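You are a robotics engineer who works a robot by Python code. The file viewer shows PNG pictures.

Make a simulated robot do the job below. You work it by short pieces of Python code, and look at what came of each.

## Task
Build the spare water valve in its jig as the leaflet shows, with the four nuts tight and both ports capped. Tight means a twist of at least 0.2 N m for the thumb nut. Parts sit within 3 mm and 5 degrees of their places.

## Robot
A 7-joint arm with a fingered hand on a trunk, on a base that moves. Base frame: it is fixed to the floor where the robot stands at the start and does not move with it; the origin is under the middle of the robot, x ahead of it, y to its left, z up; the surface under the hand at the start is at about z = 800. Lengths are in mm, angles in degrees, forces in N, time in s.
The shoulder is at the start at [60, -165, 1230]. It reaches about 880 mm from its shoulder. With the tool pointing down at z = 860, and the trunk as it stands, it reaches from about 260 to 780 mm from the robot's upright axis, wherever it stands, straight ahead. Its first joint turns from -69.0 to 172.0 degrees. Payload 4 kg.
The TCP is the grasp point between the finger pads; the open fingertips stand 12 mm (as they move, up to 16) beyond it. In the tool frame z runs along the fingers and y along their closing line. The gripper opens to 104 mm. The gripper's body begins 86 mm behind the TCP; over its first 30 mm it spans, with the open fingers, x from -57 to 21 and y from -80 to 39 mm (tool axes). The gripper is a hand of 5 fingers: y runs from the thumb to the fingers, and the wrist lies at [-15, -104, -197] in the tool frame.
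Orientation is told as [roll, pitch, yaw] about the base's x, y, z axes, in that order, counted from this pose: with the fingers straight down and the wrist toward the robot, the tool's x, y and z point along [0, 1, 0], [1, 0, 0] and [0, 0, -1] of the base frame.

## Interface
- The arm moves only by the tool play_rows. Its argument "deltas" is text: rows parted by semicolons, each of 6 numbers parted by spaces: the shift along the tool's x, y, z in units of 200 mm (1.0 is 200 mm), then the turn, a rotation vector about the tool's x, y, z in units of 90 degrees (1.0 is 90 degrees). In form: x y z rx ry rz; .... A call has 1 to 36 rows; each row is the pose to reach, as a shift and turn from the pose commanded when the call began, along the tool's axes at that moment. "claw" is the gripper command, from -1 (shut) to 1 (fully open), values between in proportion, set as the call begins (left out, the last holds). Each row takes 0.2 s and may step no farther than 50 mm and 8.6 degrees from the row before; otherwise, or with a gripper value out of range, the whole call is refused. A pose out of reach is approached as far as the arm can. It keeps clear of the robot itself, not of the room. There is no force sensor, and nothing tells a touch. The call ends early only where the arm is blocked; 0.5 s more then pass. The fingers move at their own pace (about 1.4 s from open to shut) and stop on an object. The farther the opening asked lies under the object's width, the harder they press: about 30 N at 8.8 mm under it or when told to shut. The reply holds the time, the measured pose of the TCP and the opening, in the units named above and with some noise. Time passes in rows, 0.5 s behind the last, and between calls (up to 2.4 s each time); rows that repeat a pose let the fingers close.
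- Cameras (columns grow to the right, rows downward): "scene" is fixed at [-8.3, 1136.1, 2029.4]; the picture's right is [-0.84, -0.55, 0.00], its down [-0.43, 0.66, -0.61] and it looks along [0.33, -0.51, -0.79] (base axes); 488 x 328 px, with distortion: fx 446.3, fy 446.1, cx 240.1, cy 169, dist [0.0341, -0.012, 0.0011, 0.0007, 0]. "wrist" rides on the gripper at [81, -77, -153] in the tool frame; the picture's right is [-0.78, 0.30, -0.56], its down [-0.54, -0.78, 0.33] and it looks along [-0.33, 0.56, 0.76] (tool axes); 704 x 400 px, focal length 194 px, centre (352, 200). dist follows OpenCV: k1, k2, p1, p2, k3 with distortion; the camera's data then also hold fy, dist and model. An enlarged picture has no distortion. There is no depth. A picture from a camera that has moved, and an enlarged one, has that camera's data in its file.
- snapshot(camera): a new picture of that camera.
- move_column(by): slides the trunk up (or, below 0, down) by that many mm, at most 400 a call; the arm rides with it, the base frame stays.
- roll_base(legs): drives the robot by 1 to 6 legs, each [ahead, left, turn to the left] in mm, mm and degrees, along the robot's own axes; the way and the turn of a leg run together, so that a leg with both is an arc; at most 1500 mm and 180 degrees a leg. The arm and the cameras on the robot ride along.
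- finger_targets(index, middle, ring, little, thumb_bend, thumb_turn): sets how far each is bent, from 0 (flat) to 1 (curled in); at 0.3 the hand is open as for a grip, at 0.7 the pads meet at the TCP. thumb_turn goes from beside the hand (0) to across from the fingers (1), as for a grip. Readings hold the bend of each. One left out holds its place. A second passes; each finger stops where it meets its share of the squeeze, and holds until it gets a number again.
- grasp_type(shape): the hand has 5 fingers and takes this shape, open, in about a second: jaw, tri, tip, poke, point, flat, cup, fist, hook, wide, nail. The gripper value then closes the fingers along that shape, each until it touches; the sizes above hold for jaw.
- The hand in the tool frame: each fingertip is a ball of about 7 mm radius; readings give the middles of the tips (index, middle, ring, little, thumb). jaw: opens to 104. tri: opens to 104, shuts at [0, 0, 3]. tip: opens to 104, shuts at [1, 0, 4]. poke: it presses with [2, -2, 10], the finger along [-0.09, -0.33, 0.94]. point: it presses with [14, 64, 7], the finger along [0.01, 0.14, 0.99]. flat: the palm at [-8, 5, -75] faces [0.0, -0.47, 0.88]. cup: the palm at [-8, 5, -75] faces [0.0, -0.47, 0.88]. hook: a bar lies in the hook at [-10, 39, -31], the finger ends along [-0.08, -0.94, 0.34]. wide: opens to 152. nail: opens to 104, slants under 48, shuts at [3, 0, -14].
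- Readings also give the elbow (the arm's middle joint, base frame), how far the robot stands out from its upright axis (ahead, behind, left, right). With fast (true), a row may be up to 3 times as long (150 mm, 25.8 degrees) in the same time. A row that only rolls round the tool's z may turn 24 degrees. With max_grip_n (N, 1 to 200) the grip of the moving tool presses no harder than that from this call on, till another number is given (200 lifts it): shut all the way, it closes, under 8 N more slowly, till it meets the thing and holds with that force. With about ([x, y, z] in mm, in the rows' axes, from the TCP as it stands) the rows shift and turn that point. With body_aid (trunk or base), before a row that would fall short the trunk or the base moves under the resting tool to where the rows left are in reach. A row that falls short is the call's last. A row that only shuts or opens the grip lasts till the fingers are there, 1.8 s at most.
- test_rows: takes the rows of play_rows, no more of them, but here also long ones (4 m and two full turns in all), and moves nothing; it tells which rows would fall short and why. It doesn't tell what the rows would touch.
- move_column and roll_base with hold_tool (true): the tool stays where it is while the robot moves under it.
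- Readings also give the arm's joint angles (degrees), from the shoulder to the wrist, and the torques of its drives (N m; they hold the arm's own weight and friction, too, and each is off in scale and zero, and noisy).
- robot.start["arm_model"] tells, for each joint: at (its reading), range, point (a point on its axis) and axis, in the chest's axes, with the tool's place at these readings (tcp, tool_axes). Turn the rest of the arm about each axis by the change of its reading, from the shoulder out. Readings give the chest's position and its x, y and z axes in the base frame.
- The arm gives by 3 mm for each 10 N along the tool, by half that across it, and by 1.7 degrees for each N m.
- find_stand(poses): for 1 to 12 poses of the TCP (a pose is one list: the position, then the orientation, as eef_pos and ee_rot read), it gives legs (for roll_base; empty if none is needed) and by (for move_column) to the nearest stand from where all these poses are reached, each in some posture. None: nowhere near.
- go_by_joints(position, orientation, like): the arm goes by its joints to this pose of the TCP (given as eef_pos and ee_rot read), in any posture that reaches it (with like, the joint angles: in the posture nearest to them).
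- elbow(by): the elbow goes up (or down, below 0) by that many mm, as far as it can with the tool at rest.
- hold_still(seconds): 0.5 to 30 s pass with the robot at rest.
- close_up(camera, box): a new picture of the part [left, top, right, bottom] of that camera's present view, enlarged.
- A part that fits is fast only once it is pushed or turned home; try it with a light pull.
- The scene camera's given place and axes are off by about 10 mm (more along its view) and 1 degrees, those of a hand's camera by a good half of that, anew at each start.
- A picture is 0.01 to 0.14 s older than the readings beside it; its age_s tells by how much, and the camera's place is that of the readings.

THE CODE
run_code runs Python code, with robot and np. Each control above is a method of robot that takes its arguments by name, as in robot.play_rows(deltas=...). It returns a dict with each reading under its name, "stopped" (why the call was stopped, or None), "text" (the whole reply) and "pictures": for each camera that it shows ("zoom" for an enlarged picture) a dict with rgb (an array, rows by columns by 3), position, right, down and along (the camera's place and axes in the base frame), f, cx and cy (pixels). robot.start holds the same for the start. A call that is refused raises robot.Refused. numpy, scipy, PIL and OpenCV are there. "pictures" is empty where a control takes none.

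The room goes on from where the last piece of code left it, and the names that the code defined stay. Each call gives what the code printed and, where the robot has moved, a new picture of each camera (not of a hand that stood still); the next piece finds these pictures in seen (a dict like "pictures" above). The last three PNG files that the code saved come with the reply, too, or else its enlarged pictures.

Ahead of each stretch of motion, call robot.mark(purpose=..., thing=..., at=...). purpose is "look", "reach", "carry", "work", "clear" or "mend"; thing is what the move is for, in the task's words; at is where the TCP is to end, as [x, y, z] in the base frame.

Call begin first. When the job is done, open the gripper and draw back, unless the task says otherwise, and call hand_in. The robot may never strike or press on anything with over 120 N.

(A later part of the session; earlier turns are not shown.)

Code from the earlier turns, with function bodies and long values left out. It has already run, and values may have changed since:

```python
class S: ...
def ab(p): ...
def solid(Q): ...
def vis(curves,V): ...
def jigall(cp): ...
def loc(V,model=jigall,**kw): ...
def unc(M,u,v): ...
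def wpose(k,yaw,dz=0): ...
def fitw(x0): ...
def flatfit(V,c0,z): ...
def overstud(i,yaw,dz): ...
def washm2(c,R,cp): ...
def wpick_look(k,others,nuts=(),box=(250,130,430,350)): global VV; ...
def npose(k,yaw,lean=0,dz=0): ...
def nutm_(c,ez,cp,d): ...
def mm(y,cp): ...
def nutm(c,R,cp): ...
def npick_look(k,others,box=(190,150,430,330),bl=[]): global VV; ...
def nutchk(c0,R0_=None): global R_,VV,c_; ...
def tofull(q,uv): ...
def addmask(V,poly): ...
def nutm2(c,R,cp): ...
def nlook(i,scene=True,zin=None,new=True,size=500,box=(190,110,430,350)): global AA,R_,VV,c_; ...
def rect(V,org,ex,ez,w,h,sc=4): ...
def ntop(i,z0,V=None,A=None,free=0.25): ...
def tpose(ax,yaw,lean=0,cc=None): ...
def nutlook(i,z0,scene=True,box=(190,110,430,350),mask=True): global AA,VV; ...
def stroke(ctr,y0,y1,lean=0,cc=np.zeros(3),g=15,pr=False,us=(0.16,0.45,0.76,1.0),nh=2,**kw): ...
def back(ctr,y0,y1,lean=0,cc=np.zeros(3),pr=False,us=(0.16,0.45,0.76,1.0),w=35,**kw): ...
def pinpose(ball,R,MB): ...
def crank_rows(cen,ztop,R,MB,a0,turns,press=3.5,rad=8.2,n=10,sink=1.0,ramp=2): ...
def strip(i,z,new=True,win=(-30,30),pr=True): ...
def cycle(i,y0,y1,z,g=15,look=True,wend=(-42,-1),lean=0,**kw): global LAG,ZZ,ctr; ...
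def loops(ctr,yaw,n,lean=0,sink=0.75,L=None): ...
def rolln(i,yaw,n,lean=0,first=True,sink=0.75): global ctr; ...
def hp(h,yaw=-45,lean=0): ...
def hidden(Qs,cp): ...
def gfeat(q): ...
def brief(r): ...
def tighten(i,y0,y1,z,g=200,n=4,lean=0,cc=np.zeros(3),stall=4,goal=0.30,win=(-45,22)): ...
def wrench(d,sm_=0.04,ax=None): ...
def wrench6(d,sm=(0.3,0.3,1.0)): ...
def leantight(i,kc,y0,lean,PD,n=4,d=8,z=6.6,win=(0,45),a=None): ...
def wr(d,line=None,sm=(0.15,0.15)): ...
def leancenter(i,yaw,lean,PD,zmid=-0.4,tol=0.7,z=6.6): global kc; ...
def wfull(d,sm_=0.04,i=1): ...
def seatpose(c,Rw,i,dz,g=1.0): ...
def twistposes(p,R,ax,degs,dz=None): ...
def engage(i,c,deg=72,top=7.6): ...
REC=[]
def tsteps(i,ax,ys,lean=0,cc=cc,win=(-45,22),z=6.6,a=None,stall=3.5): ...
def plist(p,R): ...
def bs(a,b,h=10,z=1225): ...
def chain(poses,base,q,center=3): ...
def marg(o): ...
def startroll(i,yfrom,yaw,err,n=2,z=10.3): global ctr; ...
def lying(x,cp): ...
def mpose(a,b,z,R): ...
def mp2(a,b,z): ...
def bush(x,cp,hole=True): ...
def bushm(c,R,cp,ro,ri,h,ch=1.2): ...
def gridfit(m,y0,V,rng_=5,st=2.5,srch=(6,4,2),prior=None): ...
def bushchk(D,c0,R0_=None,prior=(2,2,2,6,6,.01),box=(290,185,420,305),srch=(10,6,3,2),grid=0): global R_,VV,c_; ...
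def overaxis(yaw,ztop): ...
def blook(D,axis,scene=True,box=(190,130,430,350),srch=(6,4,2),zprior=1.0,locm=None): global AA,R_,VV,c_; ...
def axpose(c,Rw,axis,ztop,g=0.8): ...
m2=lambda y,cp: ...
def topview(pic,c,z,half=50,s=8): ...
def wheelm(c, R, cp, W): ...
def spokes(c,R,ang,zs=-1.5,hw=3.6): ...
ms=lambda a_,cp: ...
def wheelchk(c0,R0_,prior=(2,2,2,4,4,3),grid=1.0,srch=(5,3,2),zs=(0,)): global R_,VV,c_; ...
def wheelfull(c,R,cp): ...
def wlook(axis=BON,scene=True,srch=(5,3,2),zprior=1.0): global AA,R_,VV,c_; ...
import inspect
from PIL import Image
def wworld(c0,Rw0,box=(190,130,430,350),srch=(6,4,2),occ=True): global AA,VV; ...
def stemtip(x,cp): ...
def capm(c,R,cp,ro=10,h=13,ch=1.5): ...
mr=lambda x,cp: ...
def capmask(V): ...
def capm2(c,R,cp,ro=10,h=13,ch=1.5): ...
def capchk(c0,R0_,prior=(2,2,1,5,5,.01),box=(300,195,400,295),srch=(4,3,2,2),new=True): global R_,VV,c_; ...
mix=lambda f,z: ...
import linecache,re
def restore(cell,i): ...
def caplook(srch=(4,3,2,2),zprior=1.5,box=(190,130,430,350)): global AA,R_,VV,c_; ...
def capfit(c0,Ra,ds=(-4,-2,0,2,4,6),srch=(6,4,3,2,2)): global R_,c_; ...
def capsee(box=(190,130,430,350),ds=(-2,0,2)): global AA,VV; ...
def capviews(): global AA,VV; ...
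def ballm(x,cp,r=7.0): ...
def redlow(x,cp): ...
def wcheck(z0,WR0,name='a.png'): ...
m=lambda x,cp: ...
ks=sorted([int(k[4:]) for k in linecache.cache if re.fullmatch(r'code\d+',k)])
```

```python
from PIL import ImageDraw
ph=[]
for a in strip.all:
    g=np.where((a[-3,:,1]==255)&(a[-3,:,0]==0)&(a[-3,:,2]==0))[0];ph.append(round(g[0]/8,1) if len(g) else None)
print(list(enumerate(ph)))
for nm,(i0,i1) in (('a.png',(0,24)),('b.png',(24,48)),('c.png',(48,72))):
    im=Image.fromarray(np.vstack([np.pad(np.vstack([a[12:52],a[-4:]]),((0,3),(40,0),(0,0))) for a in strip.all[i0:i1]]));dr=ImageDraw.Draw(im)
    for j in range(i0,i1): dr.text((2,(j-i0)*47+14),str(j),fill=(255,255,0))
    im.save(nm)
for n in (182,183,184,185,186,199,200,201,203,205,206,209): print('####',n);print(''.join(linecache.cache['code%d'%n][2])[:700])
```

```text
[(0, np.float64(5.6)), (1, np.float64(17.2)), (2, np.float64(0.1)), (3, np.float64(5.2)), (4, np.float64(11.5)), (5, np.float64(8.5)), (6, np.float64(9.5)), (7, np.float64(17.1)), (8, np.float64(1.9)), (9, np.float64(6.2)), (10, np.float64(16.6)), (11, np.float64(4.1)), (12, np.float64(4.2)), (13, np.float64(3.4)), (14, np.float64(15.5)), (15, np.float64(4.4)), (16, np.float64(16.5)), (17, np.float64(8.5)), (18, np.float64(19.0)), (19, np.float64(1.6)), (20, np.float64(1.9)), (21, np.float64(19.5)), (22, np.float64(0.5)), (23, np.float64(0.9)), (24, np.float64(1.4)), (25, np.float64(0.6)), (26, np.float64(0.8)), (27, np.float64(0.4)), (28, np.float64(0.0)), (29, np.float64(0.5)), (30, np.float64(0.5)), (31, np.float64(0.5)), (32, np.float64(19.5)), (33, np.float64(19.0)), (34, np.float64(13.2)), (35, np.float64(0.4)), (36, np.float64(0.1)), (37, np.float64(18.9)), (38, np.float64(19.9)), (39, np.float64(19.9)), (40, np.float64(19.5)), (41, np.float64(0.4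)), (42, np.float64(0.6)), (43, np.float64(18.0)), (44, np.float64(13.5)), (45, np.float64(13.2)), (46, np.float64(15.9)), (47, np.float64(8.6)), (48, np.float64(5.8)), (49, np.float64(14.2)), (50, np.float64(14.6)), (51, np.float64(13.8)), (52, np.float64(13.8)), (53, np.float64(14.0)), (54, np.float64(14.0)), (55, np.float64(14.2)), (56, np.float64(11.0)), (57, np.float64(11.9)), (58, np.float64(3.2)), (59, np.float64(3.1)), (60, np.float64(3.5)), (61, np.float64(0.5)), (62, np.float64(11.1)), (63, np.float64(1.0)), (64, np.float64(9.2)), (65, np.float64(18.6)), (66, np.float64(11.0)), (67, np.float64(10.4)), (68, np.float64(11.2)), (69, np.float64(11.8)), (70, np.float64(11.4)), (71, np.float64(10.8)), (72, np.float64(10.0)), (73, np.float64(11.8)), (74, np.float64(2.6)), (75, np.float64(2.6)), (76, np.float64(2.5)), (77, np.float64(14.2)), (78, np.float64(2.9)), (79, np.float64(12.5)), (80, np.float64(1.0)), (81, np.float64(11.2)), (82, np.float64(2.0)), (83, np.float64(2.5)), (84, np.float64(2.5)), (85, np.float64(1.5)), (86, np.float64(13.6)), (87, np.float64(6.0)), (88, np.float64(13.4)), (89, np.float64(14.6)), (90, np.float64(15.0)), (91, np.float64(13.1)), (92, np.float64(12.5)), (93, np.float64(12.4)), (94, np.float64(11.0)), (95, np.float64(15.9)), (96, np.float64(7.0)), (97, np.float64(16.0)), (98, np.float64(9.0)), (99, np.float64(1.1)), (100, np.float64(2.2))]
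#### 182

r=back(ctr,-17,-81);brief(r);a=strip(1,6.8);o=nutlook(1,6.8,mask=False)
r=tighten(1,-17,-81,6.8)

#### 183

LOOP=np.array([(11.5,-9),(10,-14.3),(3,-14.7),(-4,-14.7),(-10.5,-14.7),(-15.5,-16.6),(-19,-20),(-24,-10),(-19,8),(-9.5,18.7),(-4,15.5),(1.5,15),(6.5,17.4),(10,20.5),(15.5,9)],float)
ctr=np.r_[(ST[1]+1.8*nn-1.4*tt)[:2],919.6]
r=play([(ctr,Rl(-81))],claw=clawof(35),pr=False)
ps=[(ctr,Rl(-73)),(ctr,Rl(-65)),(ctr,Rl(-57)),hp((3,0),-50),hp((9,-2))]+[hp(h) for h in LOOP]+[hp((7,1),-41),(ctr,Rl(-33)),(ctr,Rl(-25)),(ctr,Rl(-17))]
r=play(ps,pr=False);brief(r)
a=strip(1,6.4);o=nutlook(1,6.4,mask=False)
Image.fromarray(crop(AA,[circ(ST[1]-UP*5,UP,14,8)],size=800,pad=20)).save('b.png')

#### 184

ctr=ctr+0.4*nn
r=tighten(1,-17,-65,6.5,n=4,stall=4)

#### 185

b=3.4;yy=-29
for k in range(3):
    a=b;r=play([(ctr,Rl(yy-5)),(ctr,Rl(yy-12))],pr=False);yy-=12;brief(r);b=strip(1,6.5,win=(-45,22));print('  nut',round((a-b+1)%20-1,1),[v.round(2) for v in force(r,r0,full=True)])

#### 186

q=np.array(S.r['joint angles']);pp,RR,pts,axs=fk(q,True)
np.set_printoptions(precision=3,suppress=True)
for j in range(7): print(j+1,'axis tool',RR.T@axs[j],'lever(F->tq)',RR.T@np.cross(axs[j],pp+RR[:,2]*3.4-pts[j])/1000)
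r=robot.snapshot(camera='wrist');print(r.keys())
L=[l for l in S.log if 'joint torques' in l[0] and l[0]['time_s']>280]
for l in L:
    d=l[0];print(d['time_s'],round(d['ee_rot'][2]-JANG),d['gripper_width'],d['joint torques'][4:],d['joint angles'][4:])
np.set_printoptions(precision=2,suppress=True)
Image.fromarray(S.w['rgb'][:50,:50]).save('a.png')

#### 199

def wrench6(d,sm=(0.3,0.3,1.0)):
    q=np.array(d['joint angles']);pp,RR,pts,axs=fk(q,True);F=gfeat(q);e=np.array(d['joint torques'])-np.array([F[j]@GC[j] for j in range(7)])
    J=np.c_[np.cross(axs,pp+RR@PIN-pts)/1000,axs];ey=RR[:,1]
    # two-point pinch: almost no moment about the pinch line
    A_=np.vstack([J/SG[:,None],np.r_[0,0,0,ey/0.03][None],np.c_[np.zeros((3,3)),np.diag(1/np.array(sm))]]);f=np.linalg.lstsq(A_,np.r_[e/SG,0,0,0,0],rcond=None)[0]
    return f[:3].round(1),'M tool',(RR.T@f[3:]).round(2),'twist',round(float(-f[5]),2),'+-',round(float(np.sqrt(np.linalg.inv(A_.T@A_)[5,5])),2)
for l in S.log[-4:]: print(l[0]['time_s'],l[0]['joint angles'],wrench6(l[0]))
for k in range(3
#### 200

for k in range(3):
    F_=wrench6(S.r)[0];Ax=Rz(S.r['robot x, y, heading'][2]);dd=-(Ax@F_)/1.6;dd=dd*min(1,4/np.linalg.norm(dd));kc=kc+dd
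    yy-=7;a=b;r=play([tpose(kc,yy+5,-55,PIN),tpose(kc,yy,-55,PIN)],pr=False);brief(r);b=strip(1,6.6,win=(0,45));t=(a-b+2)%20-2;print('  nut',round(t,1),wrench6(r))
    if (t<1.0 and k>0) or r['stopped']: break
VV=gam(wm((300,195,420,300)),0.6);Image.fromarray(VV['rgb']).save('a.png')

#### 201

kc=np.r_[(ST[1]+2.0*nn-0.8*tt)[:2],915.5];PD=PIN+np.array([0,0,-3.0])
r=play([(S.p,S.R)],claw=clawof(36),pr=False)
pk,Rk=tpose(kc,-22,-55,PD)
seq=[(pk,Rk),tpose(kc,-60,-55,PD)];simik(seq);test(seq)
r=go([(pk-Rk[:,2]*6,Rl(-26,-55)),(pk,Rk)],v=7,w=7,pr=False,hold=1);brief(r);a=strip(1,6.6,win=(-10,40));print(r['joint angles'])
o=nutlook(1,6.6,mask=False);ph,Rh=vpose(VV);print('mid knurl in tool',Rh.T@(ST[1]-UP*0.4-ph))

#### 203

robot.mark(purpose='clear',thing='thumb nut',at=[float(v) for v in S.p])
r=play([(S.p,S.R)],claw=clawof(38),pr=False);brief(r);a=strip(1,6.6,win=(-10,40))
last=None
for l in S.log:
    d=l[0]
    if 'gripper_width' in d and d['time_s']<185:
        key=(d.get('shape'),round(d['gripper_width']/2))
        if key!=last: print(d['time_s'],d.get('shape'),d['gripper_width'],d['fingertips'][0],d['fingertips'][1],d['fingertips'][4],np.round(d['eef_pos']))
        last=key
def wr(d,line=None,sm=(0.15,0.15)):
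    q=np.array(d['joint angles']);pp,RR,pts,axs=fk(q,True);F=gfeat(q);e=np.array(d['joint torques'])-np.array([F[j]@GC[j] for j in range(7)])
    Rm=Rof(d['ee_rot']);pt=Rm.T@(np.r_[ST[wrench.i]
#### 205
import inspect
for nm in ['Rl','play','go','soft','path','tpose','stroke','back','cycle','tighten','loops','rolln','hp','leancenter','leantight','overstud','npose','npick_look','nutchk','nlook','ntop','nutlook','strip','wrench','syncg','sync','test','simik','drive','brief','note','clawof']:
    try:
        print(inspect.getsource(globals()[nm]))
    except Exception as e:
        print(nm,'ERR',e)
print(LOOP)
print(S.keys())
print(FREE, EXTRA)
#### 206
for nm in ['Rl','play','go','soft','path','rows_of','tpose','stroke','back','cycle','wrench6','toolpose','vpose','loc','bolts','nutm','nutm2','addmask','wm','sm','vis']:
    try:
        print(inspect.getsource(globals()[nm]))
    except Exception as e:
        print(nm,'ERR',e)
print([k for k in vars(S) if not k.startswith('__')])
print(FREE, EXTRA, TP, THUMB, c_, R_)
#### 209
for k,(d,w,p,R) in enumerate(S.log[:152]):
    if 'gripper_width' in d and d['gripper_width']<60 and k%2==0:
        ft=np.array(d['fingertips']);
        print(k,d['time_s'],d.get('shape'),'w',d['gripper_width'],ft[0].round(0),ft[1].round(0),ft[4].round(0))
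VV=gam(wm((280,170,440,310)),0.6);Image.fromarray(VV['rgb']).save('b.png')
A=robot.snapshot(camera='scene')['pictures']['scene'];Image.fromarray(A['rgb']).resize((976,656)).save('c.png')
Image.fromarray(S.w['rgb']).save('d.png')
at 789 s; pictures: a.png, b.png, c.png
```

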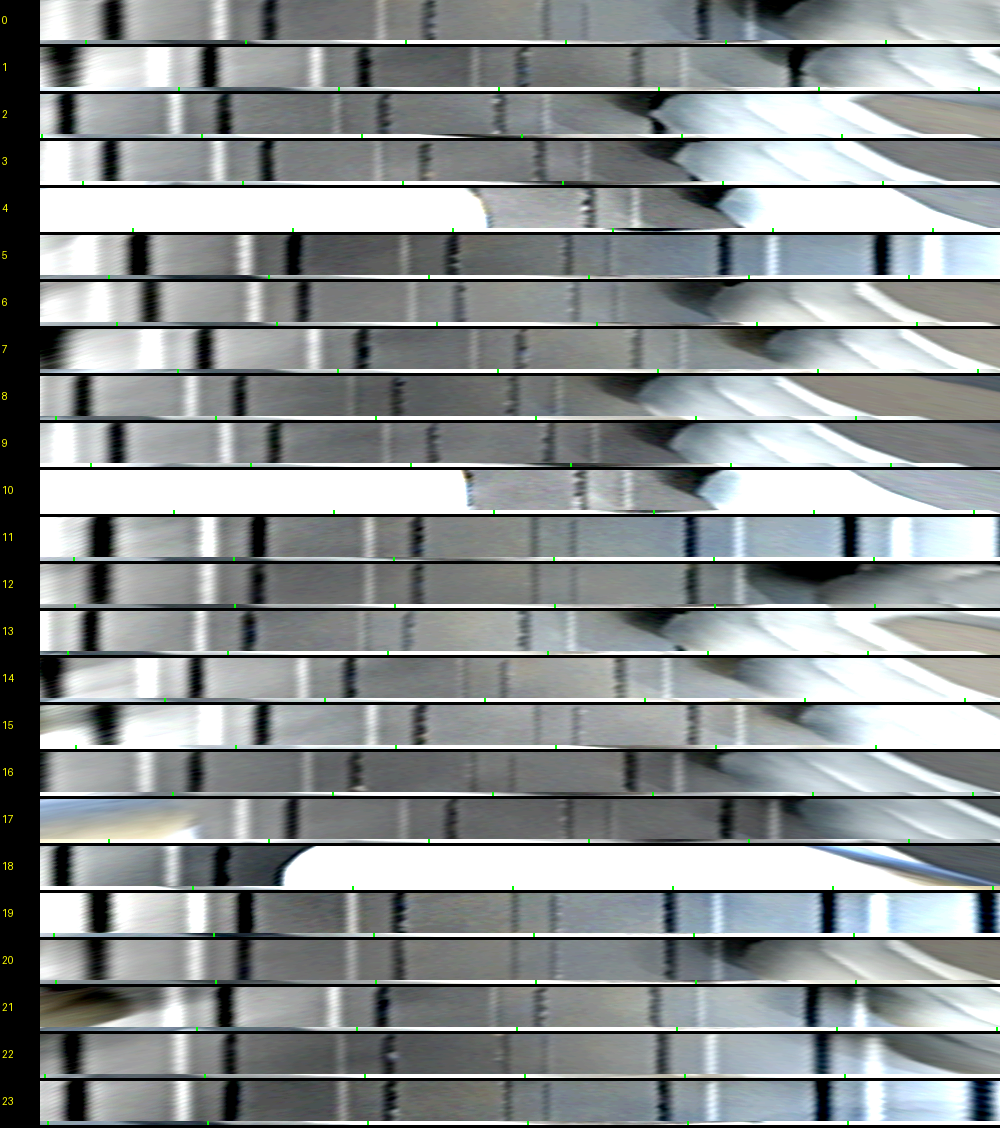

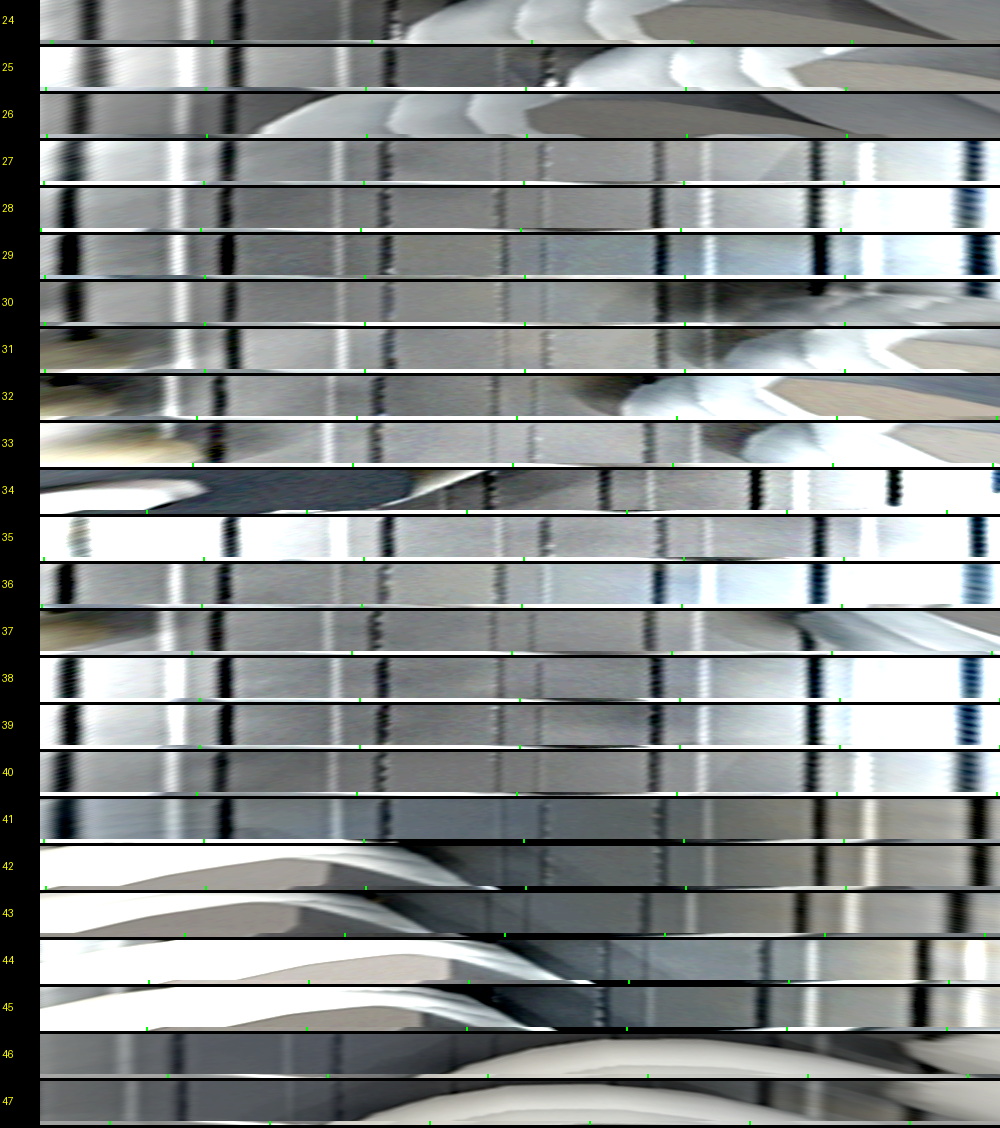

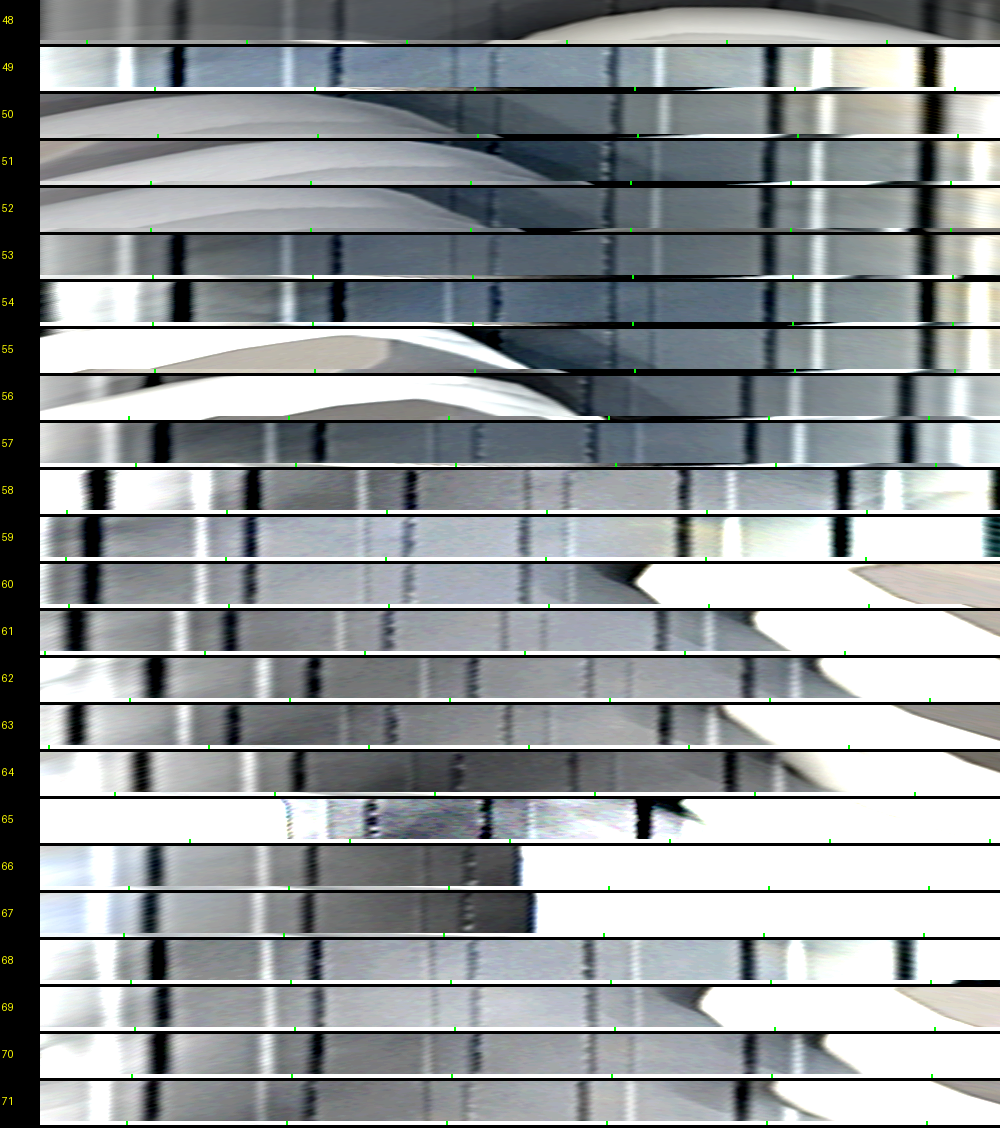

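Request:
hand_in()

```text
Handed in.
```

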